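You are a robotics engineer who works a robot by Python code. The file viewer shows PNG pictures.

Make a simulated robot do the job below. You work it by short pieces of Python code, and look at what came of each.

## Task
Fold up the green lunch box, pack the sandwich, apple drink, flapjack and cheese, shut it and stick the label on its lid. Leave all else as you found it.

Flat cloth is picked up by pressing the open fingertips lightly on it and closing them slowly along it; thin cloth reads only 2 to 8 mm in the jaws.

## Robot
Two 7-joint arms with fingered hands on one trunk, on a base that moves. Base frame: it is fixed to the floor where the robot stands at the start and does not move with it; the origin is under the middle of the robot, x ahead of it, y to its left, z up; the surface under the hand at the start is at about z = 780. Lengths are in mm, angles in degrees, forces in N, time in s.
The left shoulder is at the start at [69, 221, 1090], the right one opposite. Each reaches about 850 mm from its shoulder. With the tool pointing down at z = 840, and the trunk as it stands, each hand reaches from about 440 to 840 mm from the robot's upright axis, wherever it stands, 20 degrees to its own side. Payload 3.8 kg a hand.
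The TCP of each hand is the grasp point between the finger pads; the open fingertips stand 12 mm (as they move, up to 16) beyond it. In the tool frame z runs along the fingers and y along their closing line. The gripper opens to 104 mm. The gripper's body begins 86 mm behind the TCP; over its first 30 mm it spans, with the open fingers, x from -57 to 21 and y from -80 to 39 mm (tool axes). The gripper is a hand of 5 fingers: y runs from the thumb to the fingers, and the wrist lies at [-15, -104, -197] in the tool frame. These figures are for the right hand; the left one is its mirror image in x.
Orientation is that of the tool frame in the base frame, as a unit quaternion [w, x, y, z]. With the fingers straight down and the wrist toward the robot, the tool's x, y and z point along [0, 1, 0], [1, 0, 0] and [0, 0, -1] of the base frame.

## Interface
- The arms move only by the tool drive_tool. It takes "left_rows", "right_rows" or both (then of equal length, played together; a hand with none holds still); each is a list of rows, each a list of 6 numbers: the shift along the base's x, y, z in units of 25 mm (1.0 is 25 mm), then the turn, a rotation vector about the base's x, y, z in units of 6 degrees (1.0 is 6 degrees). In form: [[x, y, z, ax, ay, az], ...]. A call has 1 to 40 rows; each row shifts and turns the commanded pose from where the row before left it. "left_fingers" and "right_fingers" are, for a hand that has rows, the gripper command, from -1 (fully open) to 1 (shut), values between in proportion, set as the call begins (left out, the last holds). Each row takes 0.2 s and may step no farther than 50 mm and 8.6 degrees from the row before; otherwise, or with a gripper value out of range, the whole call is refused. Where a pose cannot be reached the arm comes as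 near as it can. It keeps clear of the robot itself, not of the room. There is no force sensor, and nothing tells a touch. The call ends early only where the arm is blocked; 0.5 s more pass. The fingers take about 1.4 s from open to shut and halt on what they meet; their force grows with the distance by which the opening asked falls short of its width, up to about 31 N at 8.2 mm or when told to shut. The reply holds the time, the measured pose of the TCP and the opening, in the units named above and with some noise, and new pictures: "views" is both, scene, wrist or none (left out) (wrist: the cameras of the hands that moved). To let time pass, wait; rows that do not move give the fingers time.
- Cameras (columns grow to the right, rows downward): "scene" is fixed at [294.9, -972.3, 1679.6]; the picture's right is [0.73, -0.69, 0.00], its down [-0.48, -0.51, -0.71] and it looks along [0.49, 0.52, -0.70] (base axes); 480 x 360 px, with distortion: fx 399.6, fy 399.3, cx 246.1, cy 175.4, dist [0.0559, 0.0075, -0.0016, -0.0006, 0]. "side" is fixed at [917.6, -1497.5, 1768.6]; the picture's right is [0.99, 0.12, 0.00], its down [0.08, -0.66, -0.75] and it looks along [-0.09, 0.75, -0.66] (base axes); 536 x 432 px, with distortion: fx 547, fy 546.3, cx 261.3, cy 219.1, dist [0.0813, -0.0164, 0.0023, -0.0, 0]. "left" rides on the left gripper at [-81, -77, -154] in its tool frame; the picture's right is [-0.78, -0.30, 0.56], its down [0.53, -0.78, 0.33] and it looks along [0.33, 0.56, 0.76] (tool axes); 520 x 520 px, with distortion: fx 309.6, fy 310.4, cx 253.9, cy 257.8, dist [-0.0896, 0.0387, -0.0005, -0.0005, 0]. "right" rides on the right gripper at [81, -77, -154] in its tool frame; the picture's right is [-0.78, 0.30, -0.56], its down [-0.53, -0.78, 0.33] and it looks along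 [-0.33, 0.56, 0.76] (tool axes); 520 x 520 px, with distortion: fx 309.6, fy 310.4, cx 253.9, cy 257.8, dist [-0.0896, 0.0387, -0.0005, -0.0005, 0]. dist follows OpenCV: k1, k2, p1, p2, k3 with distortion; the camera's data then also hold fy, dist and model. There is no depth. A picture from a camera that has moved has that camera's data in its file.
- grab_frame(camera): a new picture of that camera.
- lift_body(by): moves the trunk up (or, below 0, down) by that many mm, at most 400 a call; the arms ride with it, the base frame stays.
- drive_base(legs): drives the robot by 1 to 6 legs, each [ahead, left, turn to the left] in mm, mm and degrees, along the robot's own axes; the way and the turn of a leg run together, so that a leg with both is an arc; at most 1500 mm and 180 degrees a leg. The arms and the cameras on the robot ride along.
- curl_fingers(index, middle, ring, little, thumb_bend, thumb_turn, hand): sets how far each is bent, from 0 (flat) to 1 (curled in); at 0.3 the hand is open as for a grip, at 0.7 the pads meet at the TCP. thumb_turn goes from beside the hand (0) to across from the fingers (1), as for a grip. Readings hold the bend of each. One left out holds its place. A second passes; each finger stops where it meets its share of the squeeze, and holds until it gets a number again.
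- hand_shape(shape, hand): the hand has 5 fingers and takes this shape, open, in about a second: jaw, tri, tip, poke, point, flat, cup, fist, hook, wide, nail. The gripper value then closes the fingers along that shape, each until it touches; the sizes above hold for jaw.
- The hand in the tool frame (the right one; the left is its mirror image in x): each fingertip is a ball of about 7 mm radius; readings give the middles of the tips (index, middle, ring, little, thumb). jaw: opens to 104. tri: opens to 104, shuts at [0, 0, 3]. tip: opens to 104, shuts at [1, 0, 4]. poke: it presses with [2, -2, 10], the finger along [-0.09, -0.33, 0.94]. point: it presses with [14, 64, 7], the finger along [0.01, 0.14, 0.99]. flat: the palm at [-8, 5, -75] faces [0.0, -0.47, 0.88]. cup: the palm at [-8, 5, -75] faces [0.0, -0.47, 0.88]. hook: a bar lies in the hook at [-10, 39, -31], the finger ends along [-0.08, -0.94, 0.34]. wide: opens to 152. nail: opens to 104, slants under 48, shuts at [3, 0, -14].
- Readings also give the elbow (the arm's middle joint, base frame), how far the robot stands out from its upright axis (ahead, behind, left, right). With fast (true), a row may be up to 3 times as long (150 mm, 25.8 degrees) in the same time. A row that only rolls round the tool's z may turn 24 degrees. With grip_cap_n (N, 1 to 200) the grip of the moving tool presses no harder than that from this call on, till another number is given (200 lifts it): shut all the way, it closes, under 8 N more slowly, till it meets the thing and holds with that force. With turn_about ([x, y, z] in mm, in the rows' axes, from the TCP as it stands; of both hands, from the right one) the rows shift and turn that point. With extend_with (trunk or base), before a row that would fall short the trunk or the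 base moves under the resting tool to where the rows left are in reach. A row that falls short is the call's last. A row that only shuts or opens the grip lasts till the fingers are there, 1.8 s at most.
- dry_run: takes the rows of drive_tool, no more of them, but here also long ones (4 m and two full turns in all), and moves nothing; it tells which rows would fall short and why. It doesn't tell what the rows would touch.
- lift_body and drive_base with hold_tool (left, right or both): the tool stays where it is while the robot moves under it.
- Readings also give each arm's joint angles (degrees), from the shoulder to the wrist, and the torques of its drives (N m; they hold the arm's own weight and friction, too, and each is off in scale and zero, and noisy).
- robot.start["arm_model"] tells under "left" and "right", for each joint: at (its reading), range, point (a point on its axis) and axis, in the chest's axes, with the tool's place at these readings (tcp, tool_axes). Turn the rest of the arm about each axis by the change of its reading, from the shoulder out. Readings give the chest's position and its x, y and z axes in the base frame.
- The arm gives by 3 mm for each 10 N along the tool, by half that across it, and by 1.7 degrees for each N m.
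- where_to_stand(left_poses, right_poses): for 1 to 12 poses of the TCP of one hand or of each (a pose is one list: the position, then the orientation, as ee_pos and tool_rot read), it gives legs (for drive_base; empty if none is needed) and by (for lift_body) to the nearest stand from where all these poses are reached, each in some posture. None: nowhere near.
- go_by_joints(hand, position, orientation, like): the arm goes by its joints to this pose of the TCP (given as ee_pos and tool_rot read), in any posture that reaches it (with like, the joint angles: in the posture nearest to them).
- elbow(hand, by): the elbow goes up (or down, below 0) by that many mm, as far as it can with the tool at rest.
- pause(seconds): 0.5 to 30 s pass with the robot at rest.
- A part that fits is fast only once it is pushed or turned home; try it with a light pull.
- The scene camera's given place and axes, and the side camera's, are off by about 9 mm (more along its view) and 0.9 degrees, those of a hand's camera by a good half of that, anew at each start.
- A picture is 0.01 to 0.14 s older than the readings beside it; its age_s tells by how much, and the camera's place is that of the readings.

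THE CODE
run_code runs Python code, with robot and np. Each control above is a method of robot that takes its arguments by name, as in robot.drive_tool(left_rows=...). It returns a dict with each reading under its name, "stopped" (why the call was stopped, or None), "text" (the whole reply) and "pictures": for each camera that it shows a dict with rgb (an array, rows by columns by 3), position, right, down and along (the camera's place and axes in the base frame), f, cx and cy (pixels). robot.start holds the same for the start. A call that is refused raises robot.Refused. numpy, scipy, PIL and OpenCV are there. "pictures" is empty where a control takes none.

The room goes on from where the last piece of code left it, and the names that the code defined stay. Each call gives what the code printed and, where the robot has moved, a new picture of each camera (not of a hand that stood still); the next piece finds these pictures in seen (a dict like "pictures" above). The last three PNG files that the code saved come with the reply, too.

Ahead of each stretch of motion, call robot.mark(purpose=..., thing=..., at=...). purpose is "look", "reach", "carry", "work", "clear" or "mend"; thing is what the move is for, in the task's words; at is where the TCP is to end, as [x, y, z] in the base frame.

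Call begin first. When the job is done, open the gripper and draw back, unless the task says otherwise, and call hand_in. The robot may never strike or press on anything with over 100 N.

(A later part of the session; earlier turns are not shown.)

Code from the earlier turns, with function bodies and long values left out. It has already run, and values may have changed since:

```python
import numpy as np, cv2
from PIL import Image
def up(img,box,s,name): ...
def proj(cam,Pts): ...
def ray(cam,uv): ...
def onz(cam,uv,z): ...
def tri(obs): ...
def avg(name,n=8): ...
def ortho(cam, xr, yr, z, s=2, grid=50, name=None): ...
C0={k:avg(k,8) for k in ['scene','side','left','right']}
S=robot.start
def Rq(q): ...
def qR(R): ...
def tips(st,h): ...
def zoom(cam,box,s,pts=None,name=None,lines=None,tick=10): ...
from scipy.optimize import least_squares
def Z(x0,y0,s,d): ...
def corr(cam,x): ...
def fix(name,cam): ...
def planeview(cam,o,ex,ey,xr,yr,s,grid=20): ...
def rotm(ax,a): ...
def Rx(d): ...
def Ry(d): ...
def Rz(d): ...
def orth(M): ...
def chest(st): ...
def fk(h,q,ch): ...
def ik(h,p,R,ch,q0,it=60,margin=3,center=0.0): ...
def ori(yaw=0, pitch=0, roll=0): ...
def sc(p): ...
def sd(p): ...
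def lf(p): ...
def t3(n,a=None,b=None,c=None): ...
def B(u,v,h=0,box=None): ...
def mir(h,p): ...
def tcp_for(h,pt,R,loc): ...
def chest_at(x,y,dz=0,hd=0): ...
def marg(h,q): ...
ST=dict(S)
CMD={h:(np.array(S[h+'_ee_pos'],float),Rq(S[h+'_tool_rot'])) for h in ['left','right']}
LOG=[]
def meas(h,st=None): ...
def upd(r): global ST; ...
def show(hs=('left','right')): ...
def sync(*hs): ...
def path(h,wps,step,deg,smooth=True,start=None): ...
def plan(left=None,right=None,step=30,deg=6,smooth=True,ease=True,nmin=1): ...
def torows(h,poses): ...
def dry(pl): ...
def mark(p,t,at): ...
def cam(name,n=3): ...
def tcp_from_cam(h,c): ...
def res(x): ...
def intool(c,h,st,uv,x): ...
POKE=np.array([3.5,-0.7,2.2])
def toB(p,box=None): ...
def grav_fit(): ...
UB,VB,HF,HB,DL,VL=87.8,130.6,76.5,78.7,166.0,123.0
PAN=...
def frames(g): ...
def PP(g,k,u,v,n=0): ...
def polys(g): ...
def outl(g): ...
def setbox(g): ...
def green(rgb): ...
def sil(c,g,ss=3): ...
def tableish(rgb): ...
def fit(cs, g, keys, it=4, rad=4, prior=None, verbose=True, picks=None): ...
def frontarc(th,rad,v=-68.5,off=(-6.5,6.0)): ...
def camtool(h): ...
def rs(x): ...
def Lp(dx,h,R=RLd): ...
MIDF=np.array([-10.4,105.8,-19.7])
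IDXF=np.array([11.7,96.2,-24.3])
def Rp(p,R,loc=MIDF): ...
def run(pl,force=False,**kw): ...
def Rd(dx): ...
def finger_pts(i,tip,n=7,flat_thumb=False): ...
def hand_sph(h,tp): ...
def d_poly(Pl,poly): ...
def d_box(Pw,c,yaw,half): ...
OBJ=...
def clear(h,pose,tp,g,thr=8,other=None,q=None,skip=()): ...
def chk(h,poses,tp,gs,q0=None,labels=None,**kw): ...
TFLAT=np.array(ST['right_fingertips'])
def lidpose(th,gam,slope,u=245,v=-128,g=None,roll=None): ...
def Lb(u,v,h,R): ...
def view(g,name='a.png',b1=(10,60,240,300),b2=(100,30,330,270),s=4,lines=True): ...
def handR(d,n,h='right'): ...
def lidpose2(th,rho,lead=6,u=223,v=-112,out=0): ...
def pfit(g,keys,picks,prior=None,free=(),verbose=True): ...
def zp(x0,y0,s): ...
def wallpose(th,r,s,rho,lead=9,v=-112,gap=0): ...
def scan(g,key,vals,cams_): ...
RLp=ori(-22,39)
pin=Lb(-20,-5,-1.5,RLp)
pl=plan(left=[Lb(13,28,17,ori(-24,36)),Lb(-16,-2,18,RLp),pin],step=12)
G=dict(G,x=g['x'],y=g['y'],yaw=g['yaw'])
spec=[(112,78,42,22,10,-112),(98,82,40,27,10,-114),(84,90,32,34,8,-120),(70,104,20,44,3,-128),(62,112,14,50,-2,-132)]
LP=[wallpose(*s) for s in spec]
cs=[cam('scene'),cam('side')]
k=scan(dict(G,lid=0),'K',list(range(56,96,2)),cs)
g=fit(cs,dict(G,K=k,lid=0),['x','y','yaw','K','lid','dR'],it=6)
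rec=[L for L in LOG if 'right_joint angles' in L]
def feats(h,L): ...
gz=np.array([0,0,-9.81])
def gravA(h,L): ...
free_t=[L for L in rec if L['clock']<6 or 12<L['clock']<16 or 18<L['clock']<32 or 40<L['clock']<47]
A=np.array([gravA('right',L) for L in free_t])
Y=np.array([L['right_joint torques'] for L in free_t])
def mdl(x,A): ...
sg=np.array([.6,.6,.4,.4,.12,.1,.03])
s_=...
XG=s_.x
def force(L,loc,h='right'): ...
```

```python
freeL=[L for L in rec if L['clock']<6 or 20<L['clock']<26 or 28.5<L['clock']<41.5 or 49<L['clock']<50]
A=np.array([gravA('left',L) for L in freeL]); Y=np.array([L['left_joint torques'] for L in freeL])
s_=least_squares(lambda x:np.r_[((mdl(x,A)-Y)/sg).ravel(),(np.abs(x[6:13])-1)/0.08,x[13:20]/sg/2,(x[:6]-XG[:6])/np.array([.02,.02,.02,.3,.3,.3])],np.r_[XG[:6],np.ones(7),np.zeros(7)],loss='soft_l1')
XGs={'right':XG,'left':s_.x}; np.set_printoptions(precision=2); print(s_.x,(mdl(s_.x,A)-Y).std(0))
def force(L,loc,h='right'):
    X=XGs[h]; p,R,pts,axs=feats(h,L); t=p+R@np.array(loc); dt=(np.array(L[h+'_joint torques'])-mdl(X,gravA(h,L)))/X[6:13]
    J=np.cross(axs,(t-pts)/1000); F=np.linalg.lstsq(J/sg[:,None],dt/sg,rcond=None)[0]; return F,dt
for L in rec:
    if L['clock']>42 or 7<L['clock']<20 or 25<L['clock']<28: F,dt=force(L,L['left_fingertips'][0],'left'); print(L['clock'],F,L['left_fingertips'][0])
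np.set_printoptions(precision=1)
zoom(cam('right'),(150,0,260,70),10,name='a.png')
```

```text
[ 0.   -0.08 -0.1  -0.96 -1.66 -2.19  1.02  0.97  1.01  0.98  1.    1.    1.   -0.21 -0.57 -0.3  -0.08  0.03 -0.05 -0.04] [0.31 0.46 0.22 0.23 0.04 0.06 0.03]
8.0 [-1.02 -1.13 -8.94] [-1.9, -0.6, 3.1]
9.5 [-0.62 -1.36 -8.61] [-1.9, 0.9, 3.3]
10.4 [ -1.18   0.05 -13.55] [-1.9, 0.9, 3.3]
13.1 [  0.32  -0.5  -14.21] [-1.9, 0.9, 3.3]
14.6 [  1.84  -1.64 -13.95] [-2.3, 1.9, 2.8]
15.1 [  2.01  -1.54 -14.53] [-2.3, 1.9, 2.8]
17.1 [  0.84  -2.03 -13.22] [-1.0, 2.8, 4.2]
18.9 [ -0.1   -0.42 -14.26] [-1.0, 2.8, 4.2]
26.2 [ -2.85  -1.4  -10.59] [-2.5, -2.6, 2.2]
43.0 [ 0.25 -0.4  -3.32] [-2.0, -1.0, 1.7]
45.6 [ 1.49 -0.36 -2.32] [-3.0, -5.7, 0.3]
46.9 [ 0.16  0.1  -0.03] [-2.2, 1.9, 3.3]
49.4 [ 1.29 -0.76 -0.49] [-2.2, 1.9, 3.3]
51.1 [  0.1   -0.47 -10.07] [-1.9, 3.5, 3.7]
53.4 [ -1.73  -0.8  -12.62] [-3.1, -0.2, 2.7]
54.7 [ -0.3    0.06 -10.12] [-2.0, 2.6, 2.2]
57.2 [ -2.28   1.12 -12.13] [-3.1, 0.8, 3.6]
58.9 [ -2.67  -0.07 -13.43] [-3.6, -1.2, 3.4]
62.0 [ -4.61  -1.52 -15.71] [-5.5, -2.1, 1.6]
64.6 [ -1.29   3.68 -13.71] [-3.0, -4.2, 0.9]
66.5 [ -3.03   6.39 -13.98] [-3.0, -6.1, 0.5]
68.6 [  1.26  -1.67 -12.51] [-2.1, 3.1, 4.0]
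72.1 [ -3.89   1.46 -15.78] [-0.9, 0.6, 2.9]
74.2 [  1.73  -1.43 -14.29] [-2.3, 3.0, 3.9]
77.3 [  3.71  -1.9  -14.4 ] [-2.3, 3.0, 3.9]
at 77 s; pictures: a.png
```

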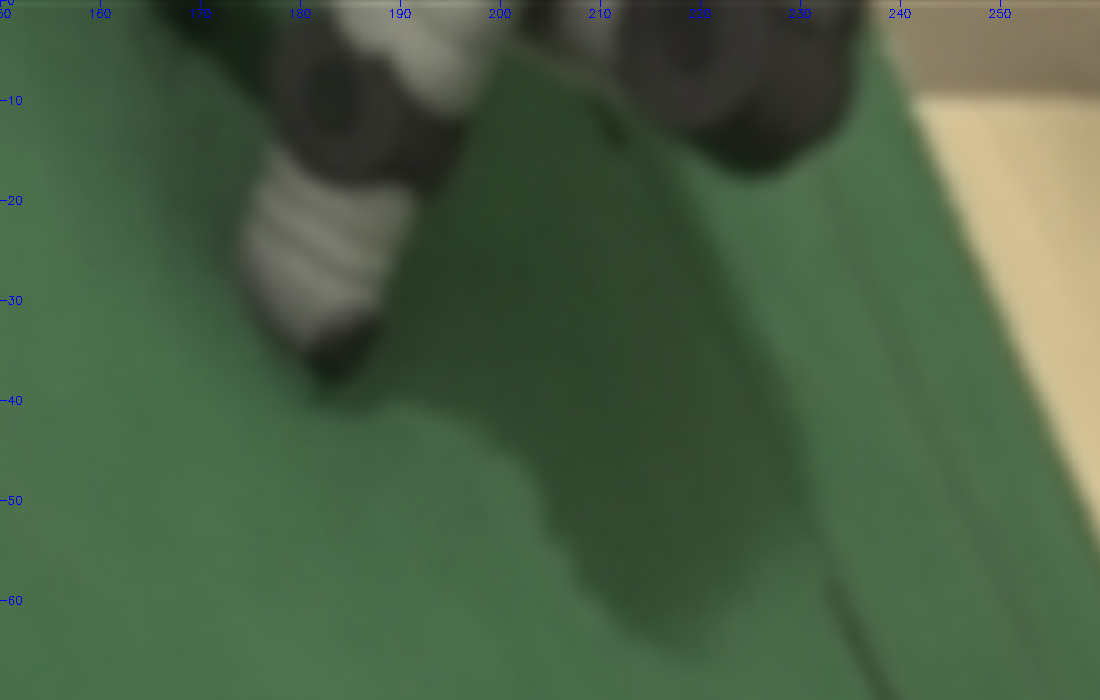

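```python
G=dict(G,x=g['x'],y=g['y'],yaw=g['yaw'],K=63.5); setbox(G)
def Lq(p,R,loc): return (tcp_for('left',p,R,loc),R)
TFL=TFLAT*[-1,1,1]
RLf=ori(G['yaw']-12,11); hov=Lq(B(40,258,62),RLf,MIDF); pinS=Lq(B(45,258,9),RLf,MIDF)
chk('left',[hov,pinS,pinS,pinS,pinS],TFL,[dict(G,K=k) for k in (63,63,120,140,155)],thr=15)
def lidpose3(th,r,yaw,slope,roll,v=-133):
    Rk,tk=frames(dict(G,K=th,lid=0))['K']; Rb=Rz(G['yaw'])
    d=Rb@Rz(yaw)@np.array([np.cos(np.radians(slope)),0,-np.sin(np.radians(slope))]); n=Rb@Ry(-roll)@np.array([0,0,1.])
    return Rp(tk+Rk@np.array([UB+r,v,-9.]),handR(d,n),IDXF)
spec=[(70,135,88,8,30),(82,160,95,8,22),(96,180,99,10,15),(110,185,100,16,8),(124,185,99,23,3),(138,185,97,29,0),(153,185,95,34,0)]
LP=[lidpose3(*s) for s in spec]
q=chk('right',LP,ST['right_fingertips'],[dict(G,K=s[0],lid=0,dR=0) for s in spec],thr=10)
```

```text
0 ok m4(j4) wallL/elbow:5
1 ok m10(j4) IL/mid8:-2 table/mid8:1 wallL/elbow:13
2 ok m10(j4) IL/mid8:-2 table/mid8:1
3 ok m10(j4) IL/mid8:-2 table/mid8:1
4 ok m10(j4) IL/mid8:-2 table/mid8:1
0 ok m42(j6) lid/idx8:6 dR/idx4:-10
1 ok m32(j6) lid/idx8:6 dR/idx4:-2
2 ok m28(j6) lid/idx8:6 dR/idx8:1
3 ok m28(j6) lid/idx8:6 dR/idx8:2
4 ok m29(j4) lid/idx8:6 dR/idx8:2
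5 ok m19(j4) lid/idx8:6 dR/idx8:2
6 ok m11(j4) lid/mid8:5 dR/idx8:2
at 77 s; pictures: none, as the robot has not moved
```

```python
TJAW=np.array(S['right_fingertips']); 
def jaw_tips(w,h='right'):
    sh=np.array([[6,7,4],[-11,7,4],[-27,8,0],[-42,10,-12],[0,-8,3.]]); f=w/104; t=sh+(TJAW-sh)*f; t[:,2]+=4*f*(1-f)*4.0
    return t*([-1,1,1] if h=='left' else [1,1,1])
RLj=ori(G['yaw']-33,0); pS=B(-2,258,0)
hov=(pS+[0,0,45],RLj); pinS=(pS+[0,0,16],RLj)
chk('left',[hov,pinS,pinS,pinS,pinS,pinS],jaw_tips(70,'left'),[dict(G,K=k) for k in (63,63,110,125,140,155)],thr=15)
up1=(CMD['left'][0]+[-3,10,45],ori(-26,24))
up2=(B(-10,140,70),ori(-34,8))
pl=plan(left=[up1,up2,hov],step=30)
chk('left',pl['left'][::2],ST['left_fingertips'],G,thr=15)
mark('reach','green lunch box',hov[0]); r=run(pl)
r=upd(robot.hand_shape(shape='jaw',hand='left')); show(['left'])
```

```text
0 ok m22(j4) wallL/elbow:-23
1 ok m23(j4) SL/idx8:14 tL/idx8:8 IL/mid8:-2 table/mid8:1 wallL/elbow:-21
2 ok m23(j4) SL/idx8:14 tL/idx8:8 IL/mid8:-2 table/mid8:1 wallL/elbow:-21
3 ok m23(j4) SL/idx8:14 tL/idx8:8 IL/mid8:-2 table/mid8:1 wallL/elbow:-21
4 ok m23(j4) eKL/idx5:6 SL/idx8:14 tL/idx8:8 IL/mid8:-2 table/mid8:1 wallL/elbow:-21
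5 ok m23(j4) eKL/idx6:5 SL/idx8:14 tL/idx8:8 IL/mid8:-2 table/mid8:1 wallL/elbow:-21
0 ok m8(j4) base/idx8:-1 F/th4:14 table/idx8:2
1 ok m2(j4) 
2 ok m1(j4) 
3 ok m2(j4) 
4 ok m8(j4) wallL/elbow:-2
5 ok m15(j4) wallL/elbow:-16
6 ok m22(j4) wallL/elbow:-19
left tcp [501.  135.  824.8] err [-0.6  0.5  0.5] rot err [ 0.1 -0.3  0.3] w 95.8 jaw bend [0.33, 0.32, 0.35, 0.4, 0.34, 0.98] 
   q [12.8, 72.7, -5.6, 122.2, 77.8, -58.4, -8.6] tq [7.83, 8.86, 7.37, 2.21, 0.13, 0.88, -0.04] elb [138.3, 363.2, 1003.7]
at 81 s; pictures: scene, left, side
```

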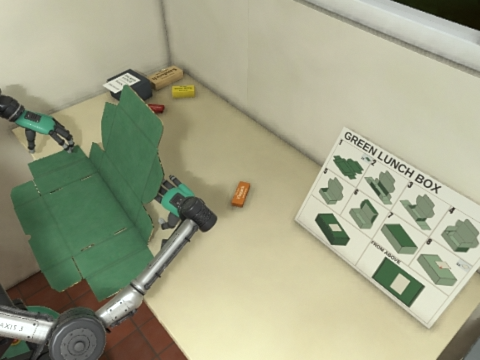

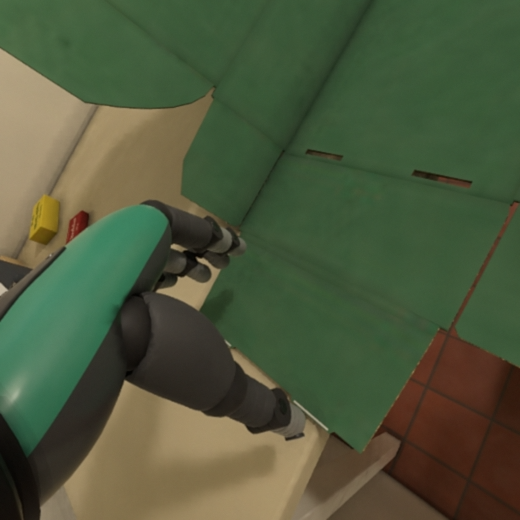

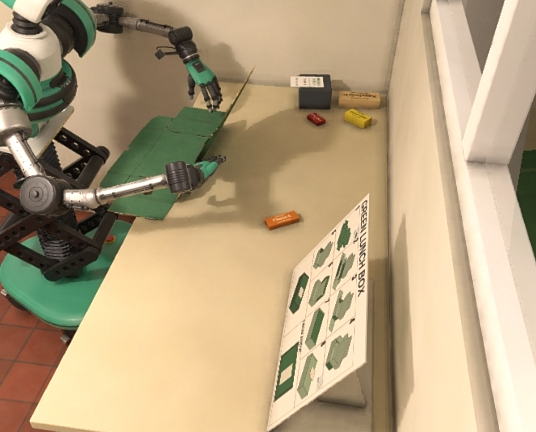

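```python
print(force(ST,[0,0,0],'left'))
c=fix('left',C0['left']); print(onz(c,[(354.5,461),(376,519)],0))
print(tri([(fix('scene',C0['scene']),(169.5,65.8)),(fix('side',C0['side']),(385.4,92.5))]), tri([(fix('scene',C0['scene']),(169.5,65.8)),(c,(122,168))]))
mark('mend','left elbow clear of the wall',meas('left')[0])
r=upd(robot.elbow(hand='left',by=-100)); print(r['text'][:200]); show(['left'])
```

```text
(array([ 0.8, -0.3, -0.4]), array([-0.1,  0. , -0. ,  0.1, -0. ,  0.1, -0. ]))
[[401.9 416.    0. ]
 [252.5 424.5   0. ]]
(array([1135.5,  390.8,  766. ]), [np.float64(1.01295353261845), np.float64(1.1963156035707119)]) (array([1119.7,  368.1,  786.9]), [np.float64(2.1630718368477764), np.float64(4.00134291216135)])
clock: 82.5
left_ee_pos: [501.1, 135.0, 825.1]
left_tool_rot: [0.001, 0.905, 0.425, 0.002]
left_width: 98.4
left_shape: jaw
left_bend: [0.3, 0.3, 0.3, 0.3, 0.34, 0.97]
left_fingertips: [[-5.4, 58.8, 2
left tcp [501.1 135.  825.1] err [-0.5  0.5  0.8] rot err [-0.  -0.3  0.3] w 98.4 jaw bend [0.3, 0.3, 0.3, 0.3, 0.34, 0.97] 
   q [12.7, 48.6, 5.5, 122.3, 65.7, -79.3, -15.9] tq [8.4, 8.21, 5.07, 3.58, 0.19, 0.79, 0.02] elb [139.6, 306.1, 898.2]
at 83 s; pictures: scene, side
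```

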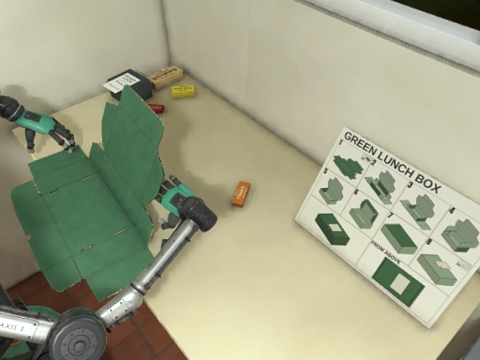

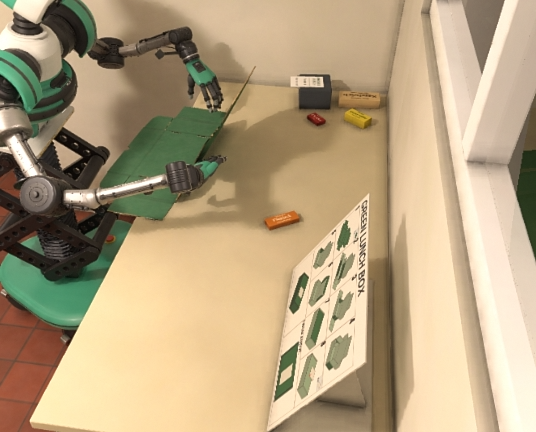

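```python
OBJ['wallL']=((600,509,1200),-2.1,(900,100,1200))
cs=[cam('scene',2),cam('side',2)]; g=fit(cs,G,['x','y','yaw','K','lid']); G=dict(G,x=g['x'],y=g['y'],yaw=g['yaw']); setbox(G)
pS=B(0,256,0); pl=plan(left=[(pS+[0,0,26],RLj),(pS+[0,0,10],RLj)],step=7)
mark('reach','green lunch box',pl['left'][-1][0]); r=run(pl,left_fingers=-0.35); show(['left']); print(toB(tips(ST,'left')),ST['left_fingertips'],force(ST,[0,0,0],'left')[0])
spec=[(68,135,86,8,34,-136),(82,160,95,8,22),(96,180,99,10,15),(110,185,100,16,8),(124,185,99,23,3)]
LP=[lidpose3(*s) for s in spec]
mark('work','green lunch box, back wall',lidpose3(153,185,95,34,0)[0]); r=run(plan(right=LP,step=26,deg=6))
cs=[cam('scene',2),cam('side',2)]; k=scan(dict(G,lid=2),'K',list(range(110,134,2)),cs); g=fit(cs,dict(G,K=k,lid=2),['x','y','yaw','K','lid','ry'],it=6); view(g,'b.png',b1=(0,60,230,300),b2=(70,30,300,270))
print(force(ST,ST['right_fingertips'][0])[0],force(ST,[0,0,0],'left')[0])
```

```text
267 edge pts, med 0.25 {'x': 471.3, 'y': -121.7, 'yaw': -7.5, 'K': 62.7, 'lid': 0.2}
left tcp [506.6 130.4 793.8] err [ 1.9 -1.7  4.5] rot err [ 0.2 -0.5  0.2] w 69.5 jaw bend [0.44, 0.44, 0.43, 0.43, 0.42, 0.99] 
   q [11.6, 47.1, 2.1, 119.6, 62.6, -75.1, -18.0] tq [2.99, 6.79, 1.64, 0.96, -0.37, -0.54, -0.02] elb [135.9, 300.0, 892.0]
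[[ 34.1 227.1  11. ]
 [ 43.6 241.7  12.1]
 [ 53.5 255.5  15.3]
 [ 61.7 267.5  28. ]
 [-35.6 278.6  11.6]] [[-6.1, 41.7, 3.6], [11.3, 41.9, 2.7], [28.3, 42.9, -0.4], [42.9, 43.5, -12.9], [0.2, -44.8, 2.7]] [ -0.1  -0.5 -13. ]
350 edge pts, med 0.25 {'x': 469.9, 'y': -121.6, 'yaw': -7.9, 'K': 121.9, 'lid': -0.0, 'ry': -0.7}
[-1.1 -0.3 -0.1] [  0.5  -0.6 -14.4]
at 87 s; pictures: scene, right, left, side, b.png
```

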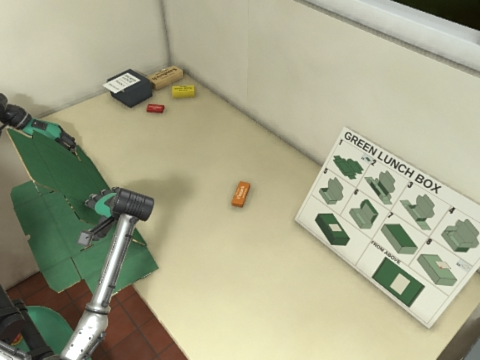

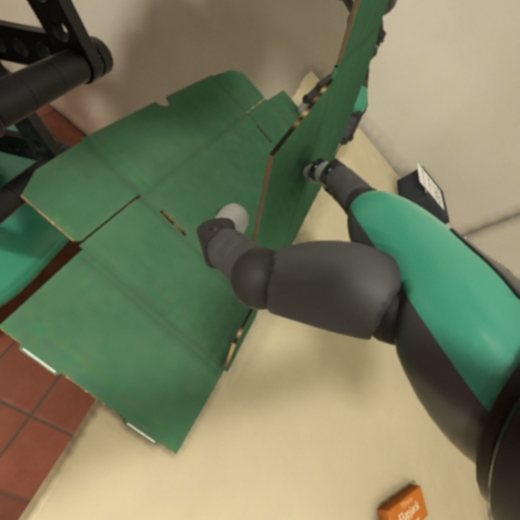

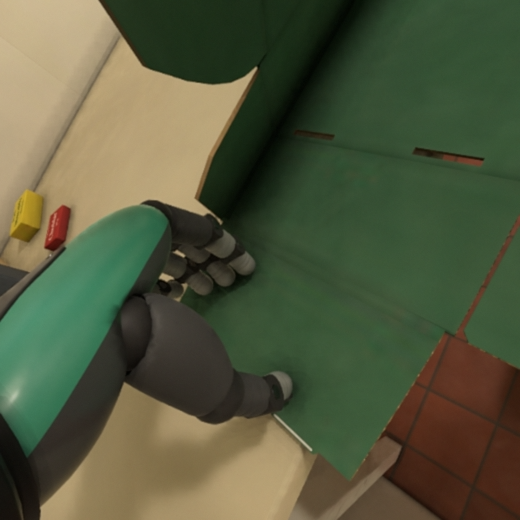

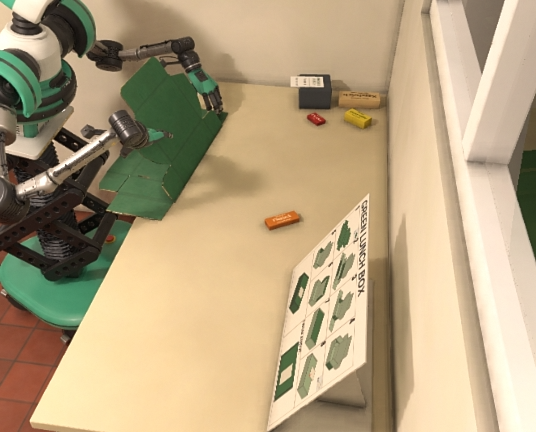

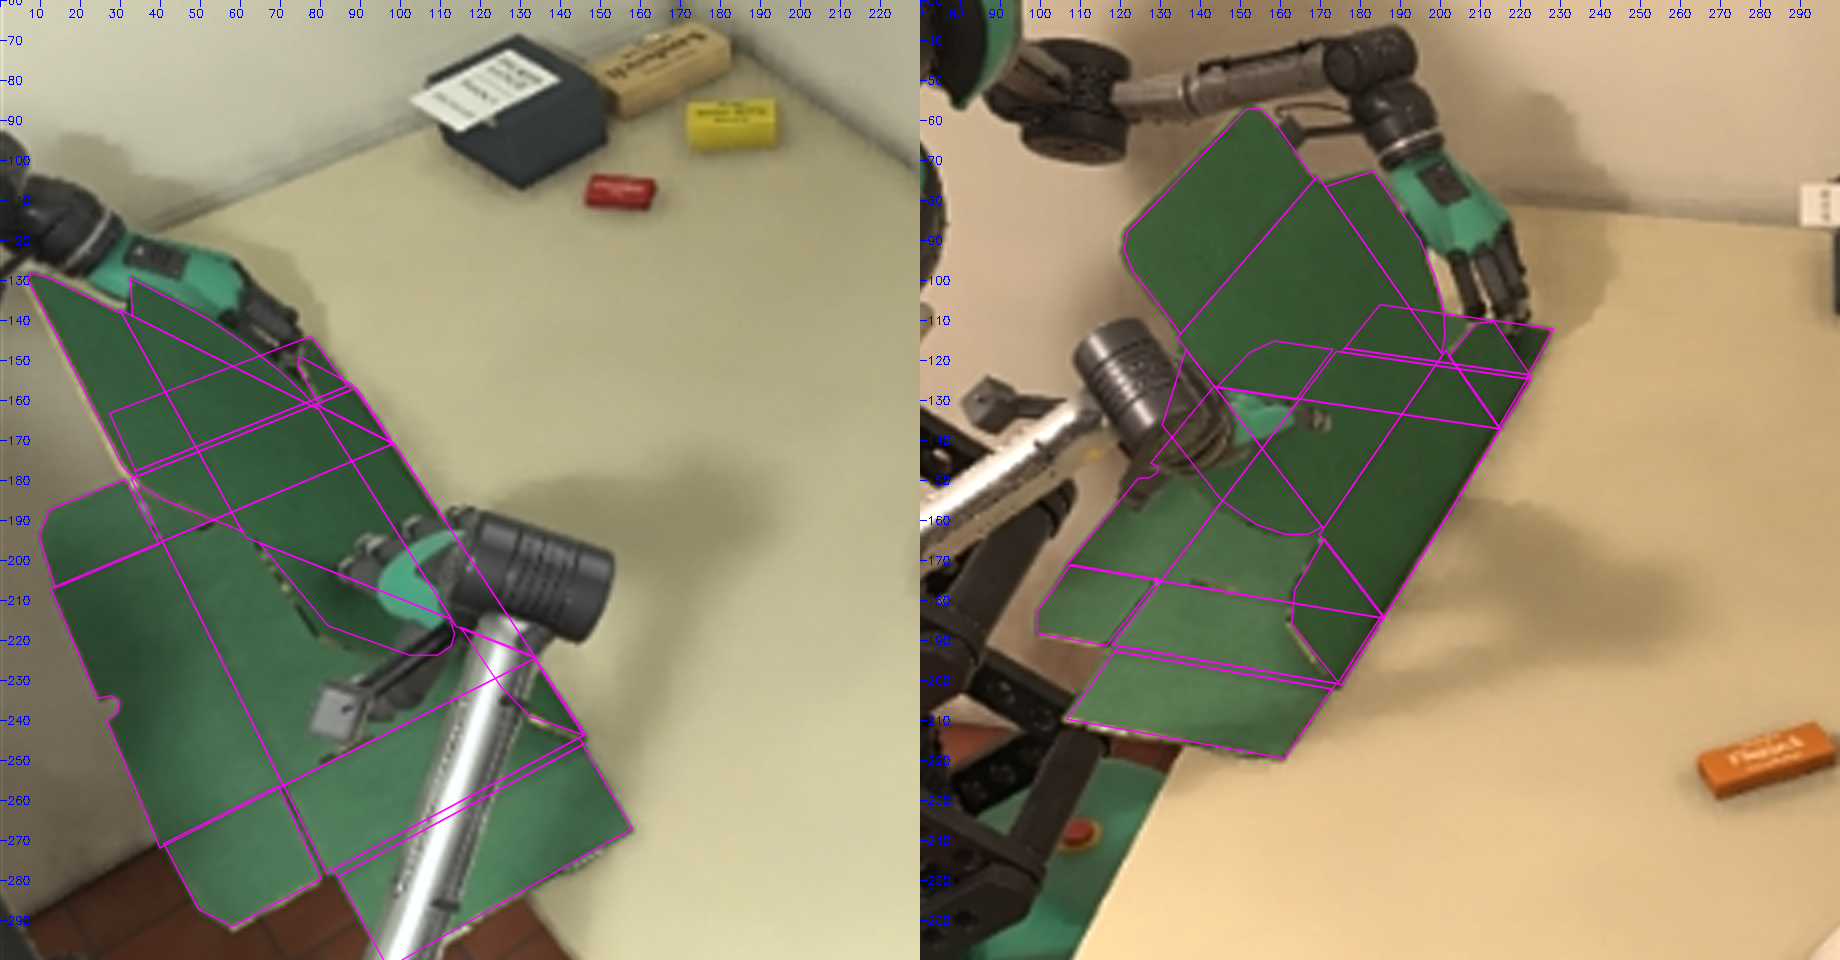

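```python
G=dict(G,x=g['x'],y=g['y'],yaw=g['yaw']); setbox(G)
LP=[lidpose3(*s) for s in [(139,185,97,29,0,-129),(155,185,95,34,0,-129)]]
r=run(plan(right=LP,step=20,deg=6)); r=upd(robot.pause(seconds=1))
cs=[cam('scene',2),cam('side',2)]; k=scan(dict(G,lid=2),'K',list(range(140,160,2)),cs); g=fit(cs,dict(G,K=k,lid=2),['x','y','yaw','K','lid','ry'],it=6); view(g,'b.png',b1=(0,60,230,300),b2=(70,30,300,270))
print(force(ST,ST['right_fingertips'][0])[0],force(ST,[0,0,0],'left')[0])
LP=[lidpose3(*s) for s in [(139,185,97,29,0,-131),(124,185,99,23,3),(110,180,100,16,8),(96,170,99,10,15),(82,155,95,8,22),(72,140,90,8,30)]]
mark('clear','green lunch box, back wall',LP[-1][0]); r=run(plan(right=LP,step=30,deg=6))
cs=[cam('scene'),cam('side')]; k=scan(dict(G,lid=1),'K',list(range(64,120,2)),cs); g=fit(cs,dict(G,K=k,lid=1),['x','y','yaw','K','lid','dR'],it=6); view(g)
print(clear('right',meas('right'),ST['right_fingertips'],g,thr=45),force(ST,ST['right_fingertips'][0])[0])
```

```text
344 edge pts, med 0.25 {'x': 467.7, 'y': -121.7, 'yaw': -8.4, 'K': 143.8, 'lid': 16.1, 'ry': -0.1}
[-1.1  1.8 -2.3] [  0.5   0.4 -13.5]
294 edge pts, med 0.24 {'x': 468.1, 'y': -121.6, 'yaw': -8.4, 'K': 70.1, 'lid': 7.3, 'dR': 5.0}
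lid/idx8:9 eKR/th8:33 dR/idx8:6 [0.2 0.  0.2]
at 93 s; pictures: scene, right, side, b.png, a.png
```

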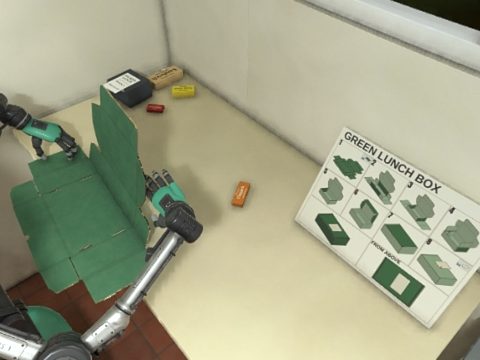

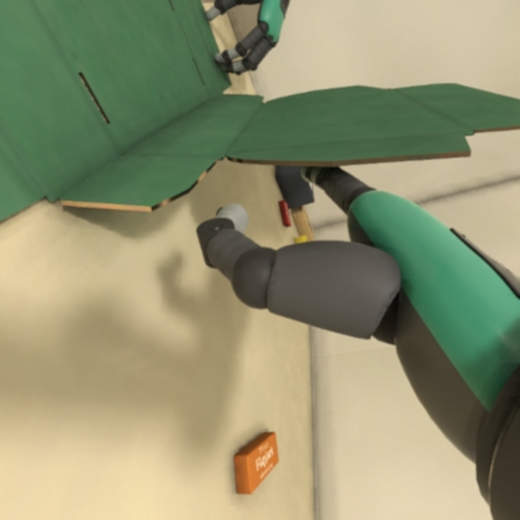

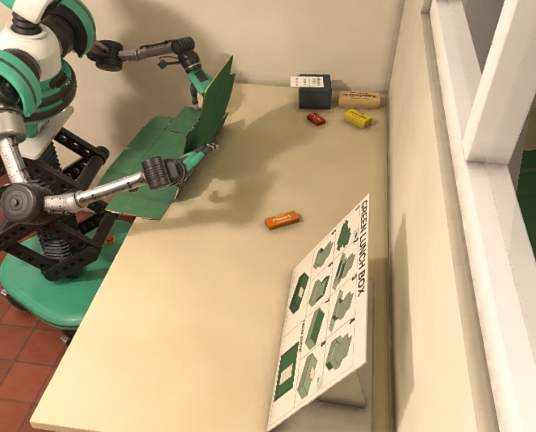

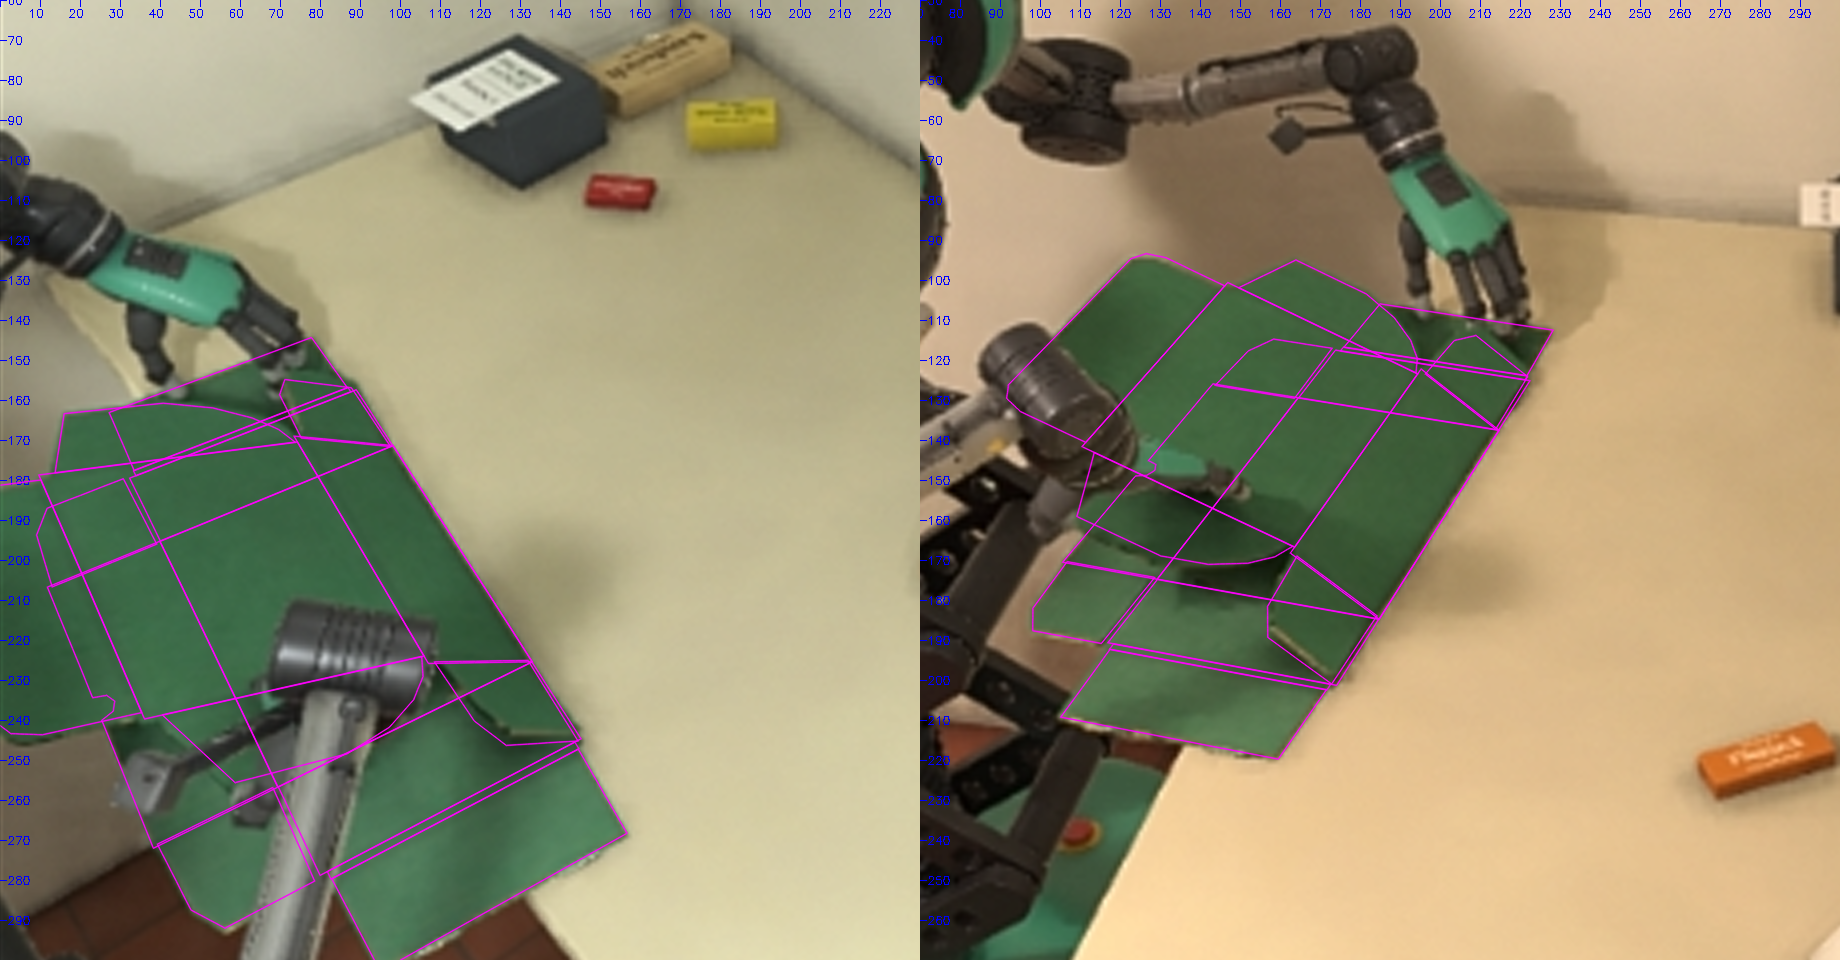

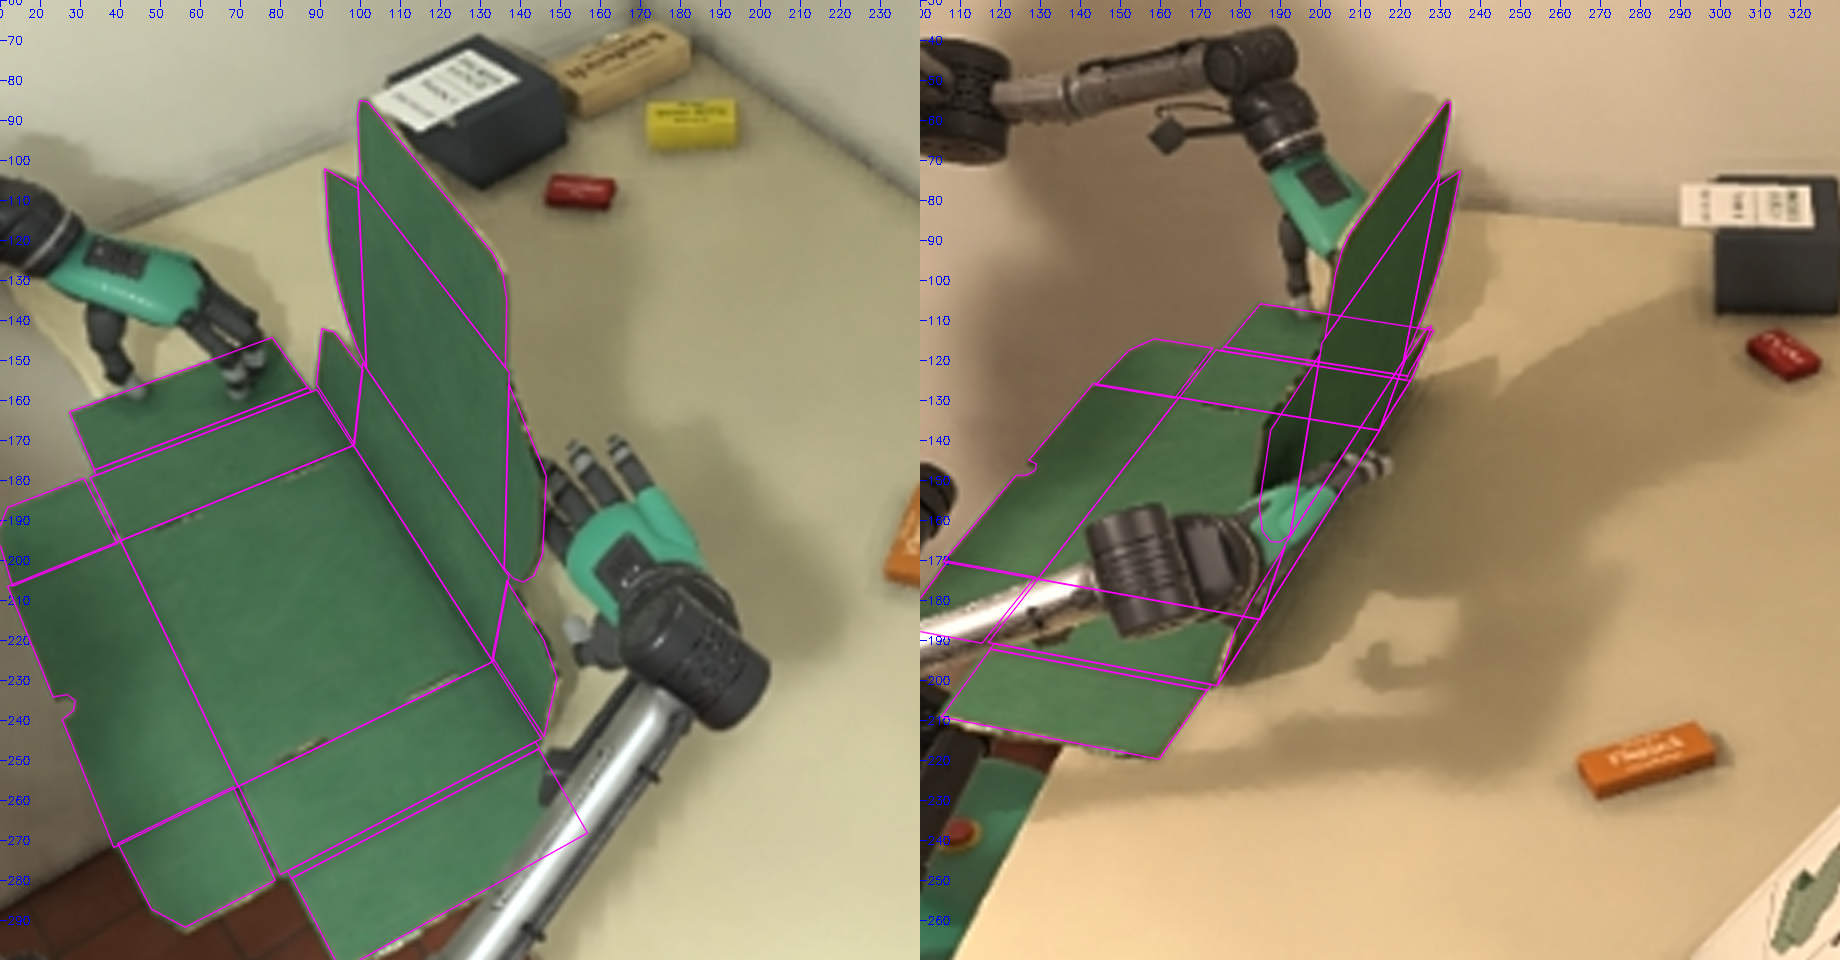

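```python
G=dict(G,x=g['x'],y=g['y'],yaw=g['yaw'],K=g['K'],lid=g['lid'],dR=5); setbox(G)
RLb=ori(G['yaw']-88,-0.7); pB=B(12,62,0)
wL=[(CMD['left'][0]+[0,-3,28],CMD['left'][1]),(B(5,170,50),ori(-65,0)),(pB+[0,0,36],RLb),(pB+[0,0,9.5],RLb)]
p0,R0r=CMD['right']; Rb=Rz(G['yaw'])
wR=[(p0+Rb@[6,-55,0],R0r),(p0+Rb@[-10,-110,5],ori(80,25)),(B(30,-390,95),ori(70,35))]
pl=plan(left=wL,right=wR,step=26)
chk('left',pl['left'][::2],jaw_tips(90,'left'),G,thr=12); chk('right',pl['right'][::2],ST['right_fingertips'],G,thr=12)
```

```text
0 ok m23(j4) tL/idx8:10 IL/mid8:7 table/mid8:10
1 ok m23(j4) 
2 ok m24(j4) 
3 ok m26(j4) 
4 ok m28(j4) 
5 ok m31(j4) 
6 ok m35(j6) 
7 ok m38(j4) base/mid8:-7 SL/th8:8 table/mid8:-4
0 ok m39(j6) dR/idx8:9
1 ok m35(j6) 
2 ok m29(j6) 
3 ok m23(j6) 
4 ok m22(j6) 
5 ok m26(j6) 
6 ok m28(j6) 
7 ok m26(j6)
at 93 s; pictures: none, as the robot has not moved
```

```python
import inspect,time
print(G)
show(['left','right'])
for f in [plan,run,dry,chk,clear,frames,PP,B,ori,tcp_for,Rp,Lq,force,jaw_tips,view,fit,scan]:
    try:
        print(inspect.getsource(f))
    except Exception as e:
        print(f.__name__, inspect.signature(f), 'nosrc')
print(PAN)
```

```text
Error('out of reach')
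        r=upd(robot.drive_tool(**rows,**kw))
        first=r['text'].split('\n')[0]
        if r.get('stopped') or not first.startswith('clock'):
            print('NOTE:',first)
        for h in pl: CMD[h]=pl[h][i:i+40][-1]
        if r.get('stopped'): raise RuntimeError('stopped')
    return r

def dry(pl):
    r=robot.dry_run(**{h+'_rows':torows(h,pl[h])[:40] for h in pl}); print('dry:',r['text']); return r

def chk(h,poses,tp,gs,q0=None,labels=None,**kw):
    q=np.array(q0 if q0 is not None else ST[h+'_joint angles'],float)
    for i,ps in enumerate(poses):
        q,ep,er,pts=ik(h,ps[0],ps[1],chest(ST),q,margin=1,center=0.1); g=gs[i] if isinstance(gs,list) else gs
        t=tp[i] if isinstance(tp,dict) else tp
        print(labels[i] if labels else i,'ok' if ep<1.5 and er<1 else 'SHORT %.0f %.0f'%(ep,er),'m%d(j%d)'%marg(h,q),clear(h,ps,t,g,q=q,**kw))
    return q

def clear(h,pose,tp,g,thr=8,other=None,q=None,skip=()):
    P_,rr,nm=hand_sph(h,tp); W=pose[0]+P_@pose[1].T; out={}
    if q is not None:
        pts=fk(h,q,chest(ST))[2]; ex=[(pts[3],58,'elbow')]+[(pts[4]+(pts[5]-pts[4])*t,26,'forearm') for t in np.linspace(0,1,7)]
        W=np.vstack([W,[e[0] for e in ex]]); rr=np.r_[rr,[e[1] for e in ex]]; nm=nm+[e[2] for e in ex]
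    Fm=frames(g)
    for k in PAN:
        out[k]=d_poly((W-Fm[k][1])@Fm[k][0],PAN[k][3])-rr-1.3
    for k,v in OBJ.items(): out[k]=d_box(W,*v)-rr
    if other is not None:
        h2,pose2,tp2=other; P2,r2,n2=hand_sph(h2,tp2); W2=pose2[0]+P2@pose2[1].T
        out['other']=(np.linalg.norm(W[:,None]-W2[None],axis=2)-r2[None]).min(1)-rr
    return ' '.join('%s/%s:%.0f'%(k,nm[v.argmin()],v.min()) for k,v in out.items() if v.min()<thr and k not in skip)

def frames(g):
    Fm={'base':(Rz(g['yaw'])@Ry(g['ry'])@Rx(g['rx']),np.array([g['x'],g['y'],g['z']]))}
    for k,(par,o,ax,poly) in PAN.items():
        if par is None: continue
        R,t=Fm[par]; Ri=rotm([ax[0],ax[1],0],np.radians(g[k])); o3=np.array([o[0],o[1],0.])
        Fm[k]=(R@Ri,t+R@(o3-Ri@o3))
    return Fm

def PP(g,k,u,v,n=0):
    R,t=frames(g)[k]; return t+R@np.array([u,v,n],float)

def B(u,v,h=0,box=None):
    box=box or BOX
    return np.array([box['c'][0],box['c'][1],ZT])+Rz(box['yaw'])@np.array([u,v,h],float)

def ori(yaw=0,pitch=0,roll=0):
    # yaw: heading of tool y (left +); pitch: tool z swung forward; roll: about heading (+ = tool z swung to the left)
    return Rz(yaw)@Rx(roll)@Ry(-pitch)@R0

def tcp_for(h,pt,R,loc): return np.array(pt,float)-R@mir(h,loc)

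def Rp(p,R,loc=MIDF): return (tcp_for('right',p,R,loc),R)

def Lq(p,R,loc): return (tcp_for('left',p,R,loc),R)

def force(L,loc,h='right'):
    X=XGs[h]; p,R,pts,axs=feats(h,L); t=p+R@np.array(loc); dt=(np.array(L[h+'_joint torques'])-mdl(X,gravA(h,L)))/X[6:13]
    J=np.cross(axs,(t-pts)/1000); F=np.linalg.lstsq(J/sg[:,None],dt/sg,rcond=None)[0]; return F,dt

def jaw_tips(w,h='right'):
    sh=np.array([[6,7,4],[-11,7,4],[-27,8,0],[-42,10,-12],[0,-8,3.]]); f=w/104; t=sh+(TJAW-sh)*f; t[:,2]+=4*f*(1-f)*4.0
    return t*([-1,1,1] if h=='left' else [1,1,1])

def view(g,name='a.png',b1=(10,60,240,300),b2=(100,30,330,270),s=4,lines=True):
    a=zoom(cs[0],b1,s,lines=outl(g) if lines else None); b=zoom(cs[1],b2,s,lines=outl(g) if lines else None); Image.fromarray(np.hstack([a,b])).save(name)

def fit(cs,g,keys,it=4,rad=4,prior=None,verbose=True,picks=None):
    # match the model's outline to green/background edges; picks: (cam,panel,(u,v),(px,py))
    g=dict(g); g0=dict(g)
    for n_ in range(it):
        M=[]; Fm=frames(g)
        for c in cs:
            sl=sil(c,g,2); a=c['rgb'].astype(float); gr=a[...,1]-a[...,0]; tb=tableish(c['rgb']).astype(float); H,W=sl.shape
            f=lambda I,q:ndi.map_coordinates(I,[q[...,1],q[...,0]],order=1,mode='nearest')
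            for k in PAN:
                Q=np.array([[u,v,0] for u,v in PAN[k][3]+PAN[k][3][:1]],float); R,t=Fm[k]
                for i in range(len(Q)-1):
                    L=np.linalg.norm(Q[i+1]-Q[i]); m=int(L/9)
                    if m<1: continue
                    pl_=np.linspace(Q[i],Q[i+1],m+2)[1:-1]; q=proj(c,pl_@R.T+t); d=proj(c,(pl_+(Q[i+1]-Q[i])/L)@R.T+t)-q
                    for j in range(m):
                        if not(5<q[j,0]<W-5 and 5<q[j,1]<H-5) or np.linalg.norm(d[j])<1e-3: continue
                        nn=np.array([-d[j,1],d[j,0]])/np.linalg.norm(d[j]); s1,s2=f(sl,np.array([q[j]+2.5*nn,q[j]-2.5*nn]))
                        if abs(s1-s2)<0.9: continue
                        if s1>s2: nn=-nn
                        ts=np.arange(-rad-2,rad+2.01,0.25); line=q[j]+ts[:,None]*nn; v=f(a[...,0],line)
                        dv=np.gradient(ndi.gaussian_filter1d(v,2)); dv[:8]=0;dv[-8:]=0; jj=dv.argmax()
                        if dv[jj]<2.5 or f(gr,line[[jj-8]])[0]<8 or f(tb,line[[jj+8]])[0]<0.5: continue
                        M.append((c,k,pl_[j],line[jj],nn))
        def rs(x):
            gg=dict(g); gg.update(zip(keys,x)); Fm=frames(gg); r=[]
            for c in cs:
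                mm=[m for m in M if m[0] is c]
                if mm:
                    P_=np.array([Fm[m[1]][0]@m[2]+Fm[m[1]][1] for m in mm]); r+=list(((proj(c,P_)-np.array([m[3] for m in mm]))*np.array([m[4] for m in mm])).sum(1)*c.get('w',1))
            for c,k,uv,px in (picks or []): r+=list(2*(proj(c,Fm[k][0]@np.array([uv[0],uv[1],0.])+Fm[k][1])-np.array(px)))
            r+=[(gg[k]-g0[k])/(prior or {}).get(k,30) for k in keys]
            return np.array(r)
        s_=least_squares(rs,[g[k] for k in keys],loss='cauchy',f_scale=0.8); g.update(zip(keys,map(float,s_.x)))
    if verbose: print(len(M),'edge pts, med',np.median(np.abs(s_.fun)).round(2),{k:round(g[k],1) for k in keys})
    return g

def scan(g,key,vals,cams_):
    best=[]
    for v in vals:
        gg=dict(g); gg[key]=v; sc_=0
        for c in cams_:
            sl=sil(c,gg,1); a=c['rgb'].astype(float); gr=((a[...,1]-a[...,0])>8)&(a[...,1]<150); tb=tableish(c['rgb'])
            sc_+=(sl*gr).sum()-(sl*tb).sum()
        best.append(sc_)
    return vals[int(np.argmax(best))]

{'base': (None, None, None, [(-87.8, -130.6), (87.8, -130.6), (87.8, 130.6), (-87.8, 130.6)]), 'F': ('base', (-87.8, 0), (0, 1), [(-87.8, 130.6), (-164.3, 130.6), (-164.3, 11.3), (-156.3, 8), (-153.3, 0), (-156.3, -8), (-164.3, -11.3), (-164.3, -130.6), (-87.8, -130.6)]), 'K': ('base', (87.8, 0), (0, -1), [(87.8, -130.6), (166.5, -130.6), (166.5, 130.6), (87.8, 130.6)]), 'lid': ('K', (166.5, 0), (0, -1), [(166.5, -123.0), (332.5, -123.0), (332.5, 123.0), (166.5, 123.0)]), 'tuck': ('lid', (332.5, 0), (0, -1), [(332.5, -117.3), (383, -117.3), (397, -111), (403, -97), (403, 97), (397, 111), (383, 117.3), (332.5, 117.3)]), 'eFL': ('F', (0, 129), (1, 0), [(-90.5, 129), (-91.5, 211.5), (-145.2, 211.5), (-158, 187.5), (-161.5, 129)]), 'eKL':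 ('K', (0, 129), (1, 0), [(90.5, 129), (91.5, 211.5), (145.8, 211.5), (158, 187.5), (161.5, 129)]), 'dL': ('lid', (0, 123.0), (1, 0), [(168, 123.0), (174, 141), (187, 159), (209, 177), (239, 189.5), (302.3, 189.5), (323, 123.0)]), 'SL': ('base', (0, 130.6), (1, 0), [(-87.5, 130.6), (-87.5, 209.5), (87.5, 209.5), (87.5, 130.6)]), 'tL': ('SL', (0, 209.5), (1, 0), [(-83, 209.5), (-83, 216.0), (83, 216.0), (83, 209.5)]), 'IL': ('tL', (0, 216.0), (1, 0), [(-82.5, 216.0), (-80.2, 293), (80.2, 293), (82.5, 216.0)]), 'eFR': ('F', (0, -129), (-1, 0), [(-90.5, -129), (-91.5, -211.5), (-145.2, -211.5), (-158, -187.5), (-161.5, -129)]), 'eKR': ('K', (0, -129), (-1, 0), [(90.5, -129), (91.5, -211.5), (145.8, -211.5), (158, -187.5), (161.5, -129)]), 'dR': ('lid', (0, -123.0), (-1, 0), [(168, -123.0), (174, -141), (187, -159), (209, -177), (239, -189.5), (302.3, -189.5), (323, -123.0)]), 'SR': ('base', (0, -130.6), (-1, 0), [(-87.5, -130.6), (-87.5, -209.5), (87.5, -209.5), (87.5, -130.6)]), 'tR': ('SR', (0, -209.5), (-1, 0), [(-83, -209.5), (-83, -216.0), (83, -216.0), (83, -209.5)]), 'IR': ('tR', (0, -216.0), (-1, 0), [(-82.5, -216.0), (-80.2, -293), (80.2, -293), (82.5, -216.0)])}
at 93 s; pictures: none, as the robot has not moved
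```

```python
print({k:round(v,1) for k,v in G.items()})
show(['left','right'])
print(OBJ)
print(TJAW,TFLAT,MIDF,IDXF,POKE)
cs=[cam('scene'),cam('side')]
view(G,'a.png')
Image.fromarray(np.hstack([np.array(Image.fromarray(cs[0]['rgb']).resize((960,720))),np.array(Image.fromarray(cs[1]['rgb']).resize((893,720)))])).save('b.png')
```

```text
{'x': 468.1, 'y': -121.6, 'z': 780.8, 'yaw': -8.4, 'rx': 0, 'ry': 0, 'F': 0.0, 'K': 70.1, 'lid': 7.3, 'tuck': 0.0, 'eFL': 0.0, 'eKL': 0.0, 'dL': 0.0, 'SL': 0.0, 'tL': 0.0, 'IL': 0.0, 'eFR': 0.0, 'eKR': 0.0, 'dR': 5, 'SR': 0.0, 'tR': 0.0, 'IR': 0.0}
left tcp [507.5 130.1 794.4] err [ 2.8 -2.   5.1] rot err [ 0.2 -0.3  0.1] w 66.2 jaw bend [0.45, 0.44, 0.43, 0.43, 0.45, 1.0] 
   q [11.9, 47.2, 2.1, 119.4, 62.9, -75.4, -18.1] tq [2.39, 6.48, 1.71, 1.25, -0.51, -0.5, -0.19] elb [135.0, 302.1, 892.9]
right tcp [ 622.  -360.2  871.8] err [ 0.  -2.3  1.5] rot err [ 0.2 -0.2 -0.2] w 75.3 fingers bend [0.0, 0.0, 0.0, 0.0, 0.86, 0.37] 
   q [40.5, 43.3, -11.9, 91.3, 97.3, -74.6, -89.9] tq [12.78, 6.48, 6.78, 4.43, 0.93, 0.68, 0.14] elb [236.2, -553.3, 911.9]
{'table': ((789, -350, 764.3), -2.1, (352, 730, 15)), 'sandwich': ((1034, 273, 797.3), 5.5, (72, 29, 18)), 'drink': ((1032, 154, 794.8), -38, (43, 20, 15.5)), 'cheese': ((894, 145, 786.3), -47.5, (30, 17, 7)), 'flapjack': ((836, -392, 788.3), 32, (46, 16, 9)), 'disp': ((877, 279, 816.3), 6, (55, 60, 37)), 'label': ((849, 279, 856), 6, (58, 38, 1)), 'wallL': ((600, 509, 1200), -2.1, (900, 100, 1200)), 'wallB': ((1225, 0, 1200), -2.1, (100, 1500, 1200))}
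[[  5.7  58.1   3.1]
 [-10.5  58.9   4.1]
 [-27.3  59.3   1.1]
 [-43.   57.  -18.9]
 [  0.4 -59.    1.6]] [[ 11.8  96.  -23.3]
 [-10.8 106.1 -18.9]
 [-33.1  98.  -23.8]
 [-54.7  75.1 -36.4]
 [ 40.7  56.5 -47.7]] [-10.4 105.8 -19.7] [ 11.7  96.2 -24.3] [ 3.5 -0.7  2.2]
at 93 s; pictures: a.png, b.png
```

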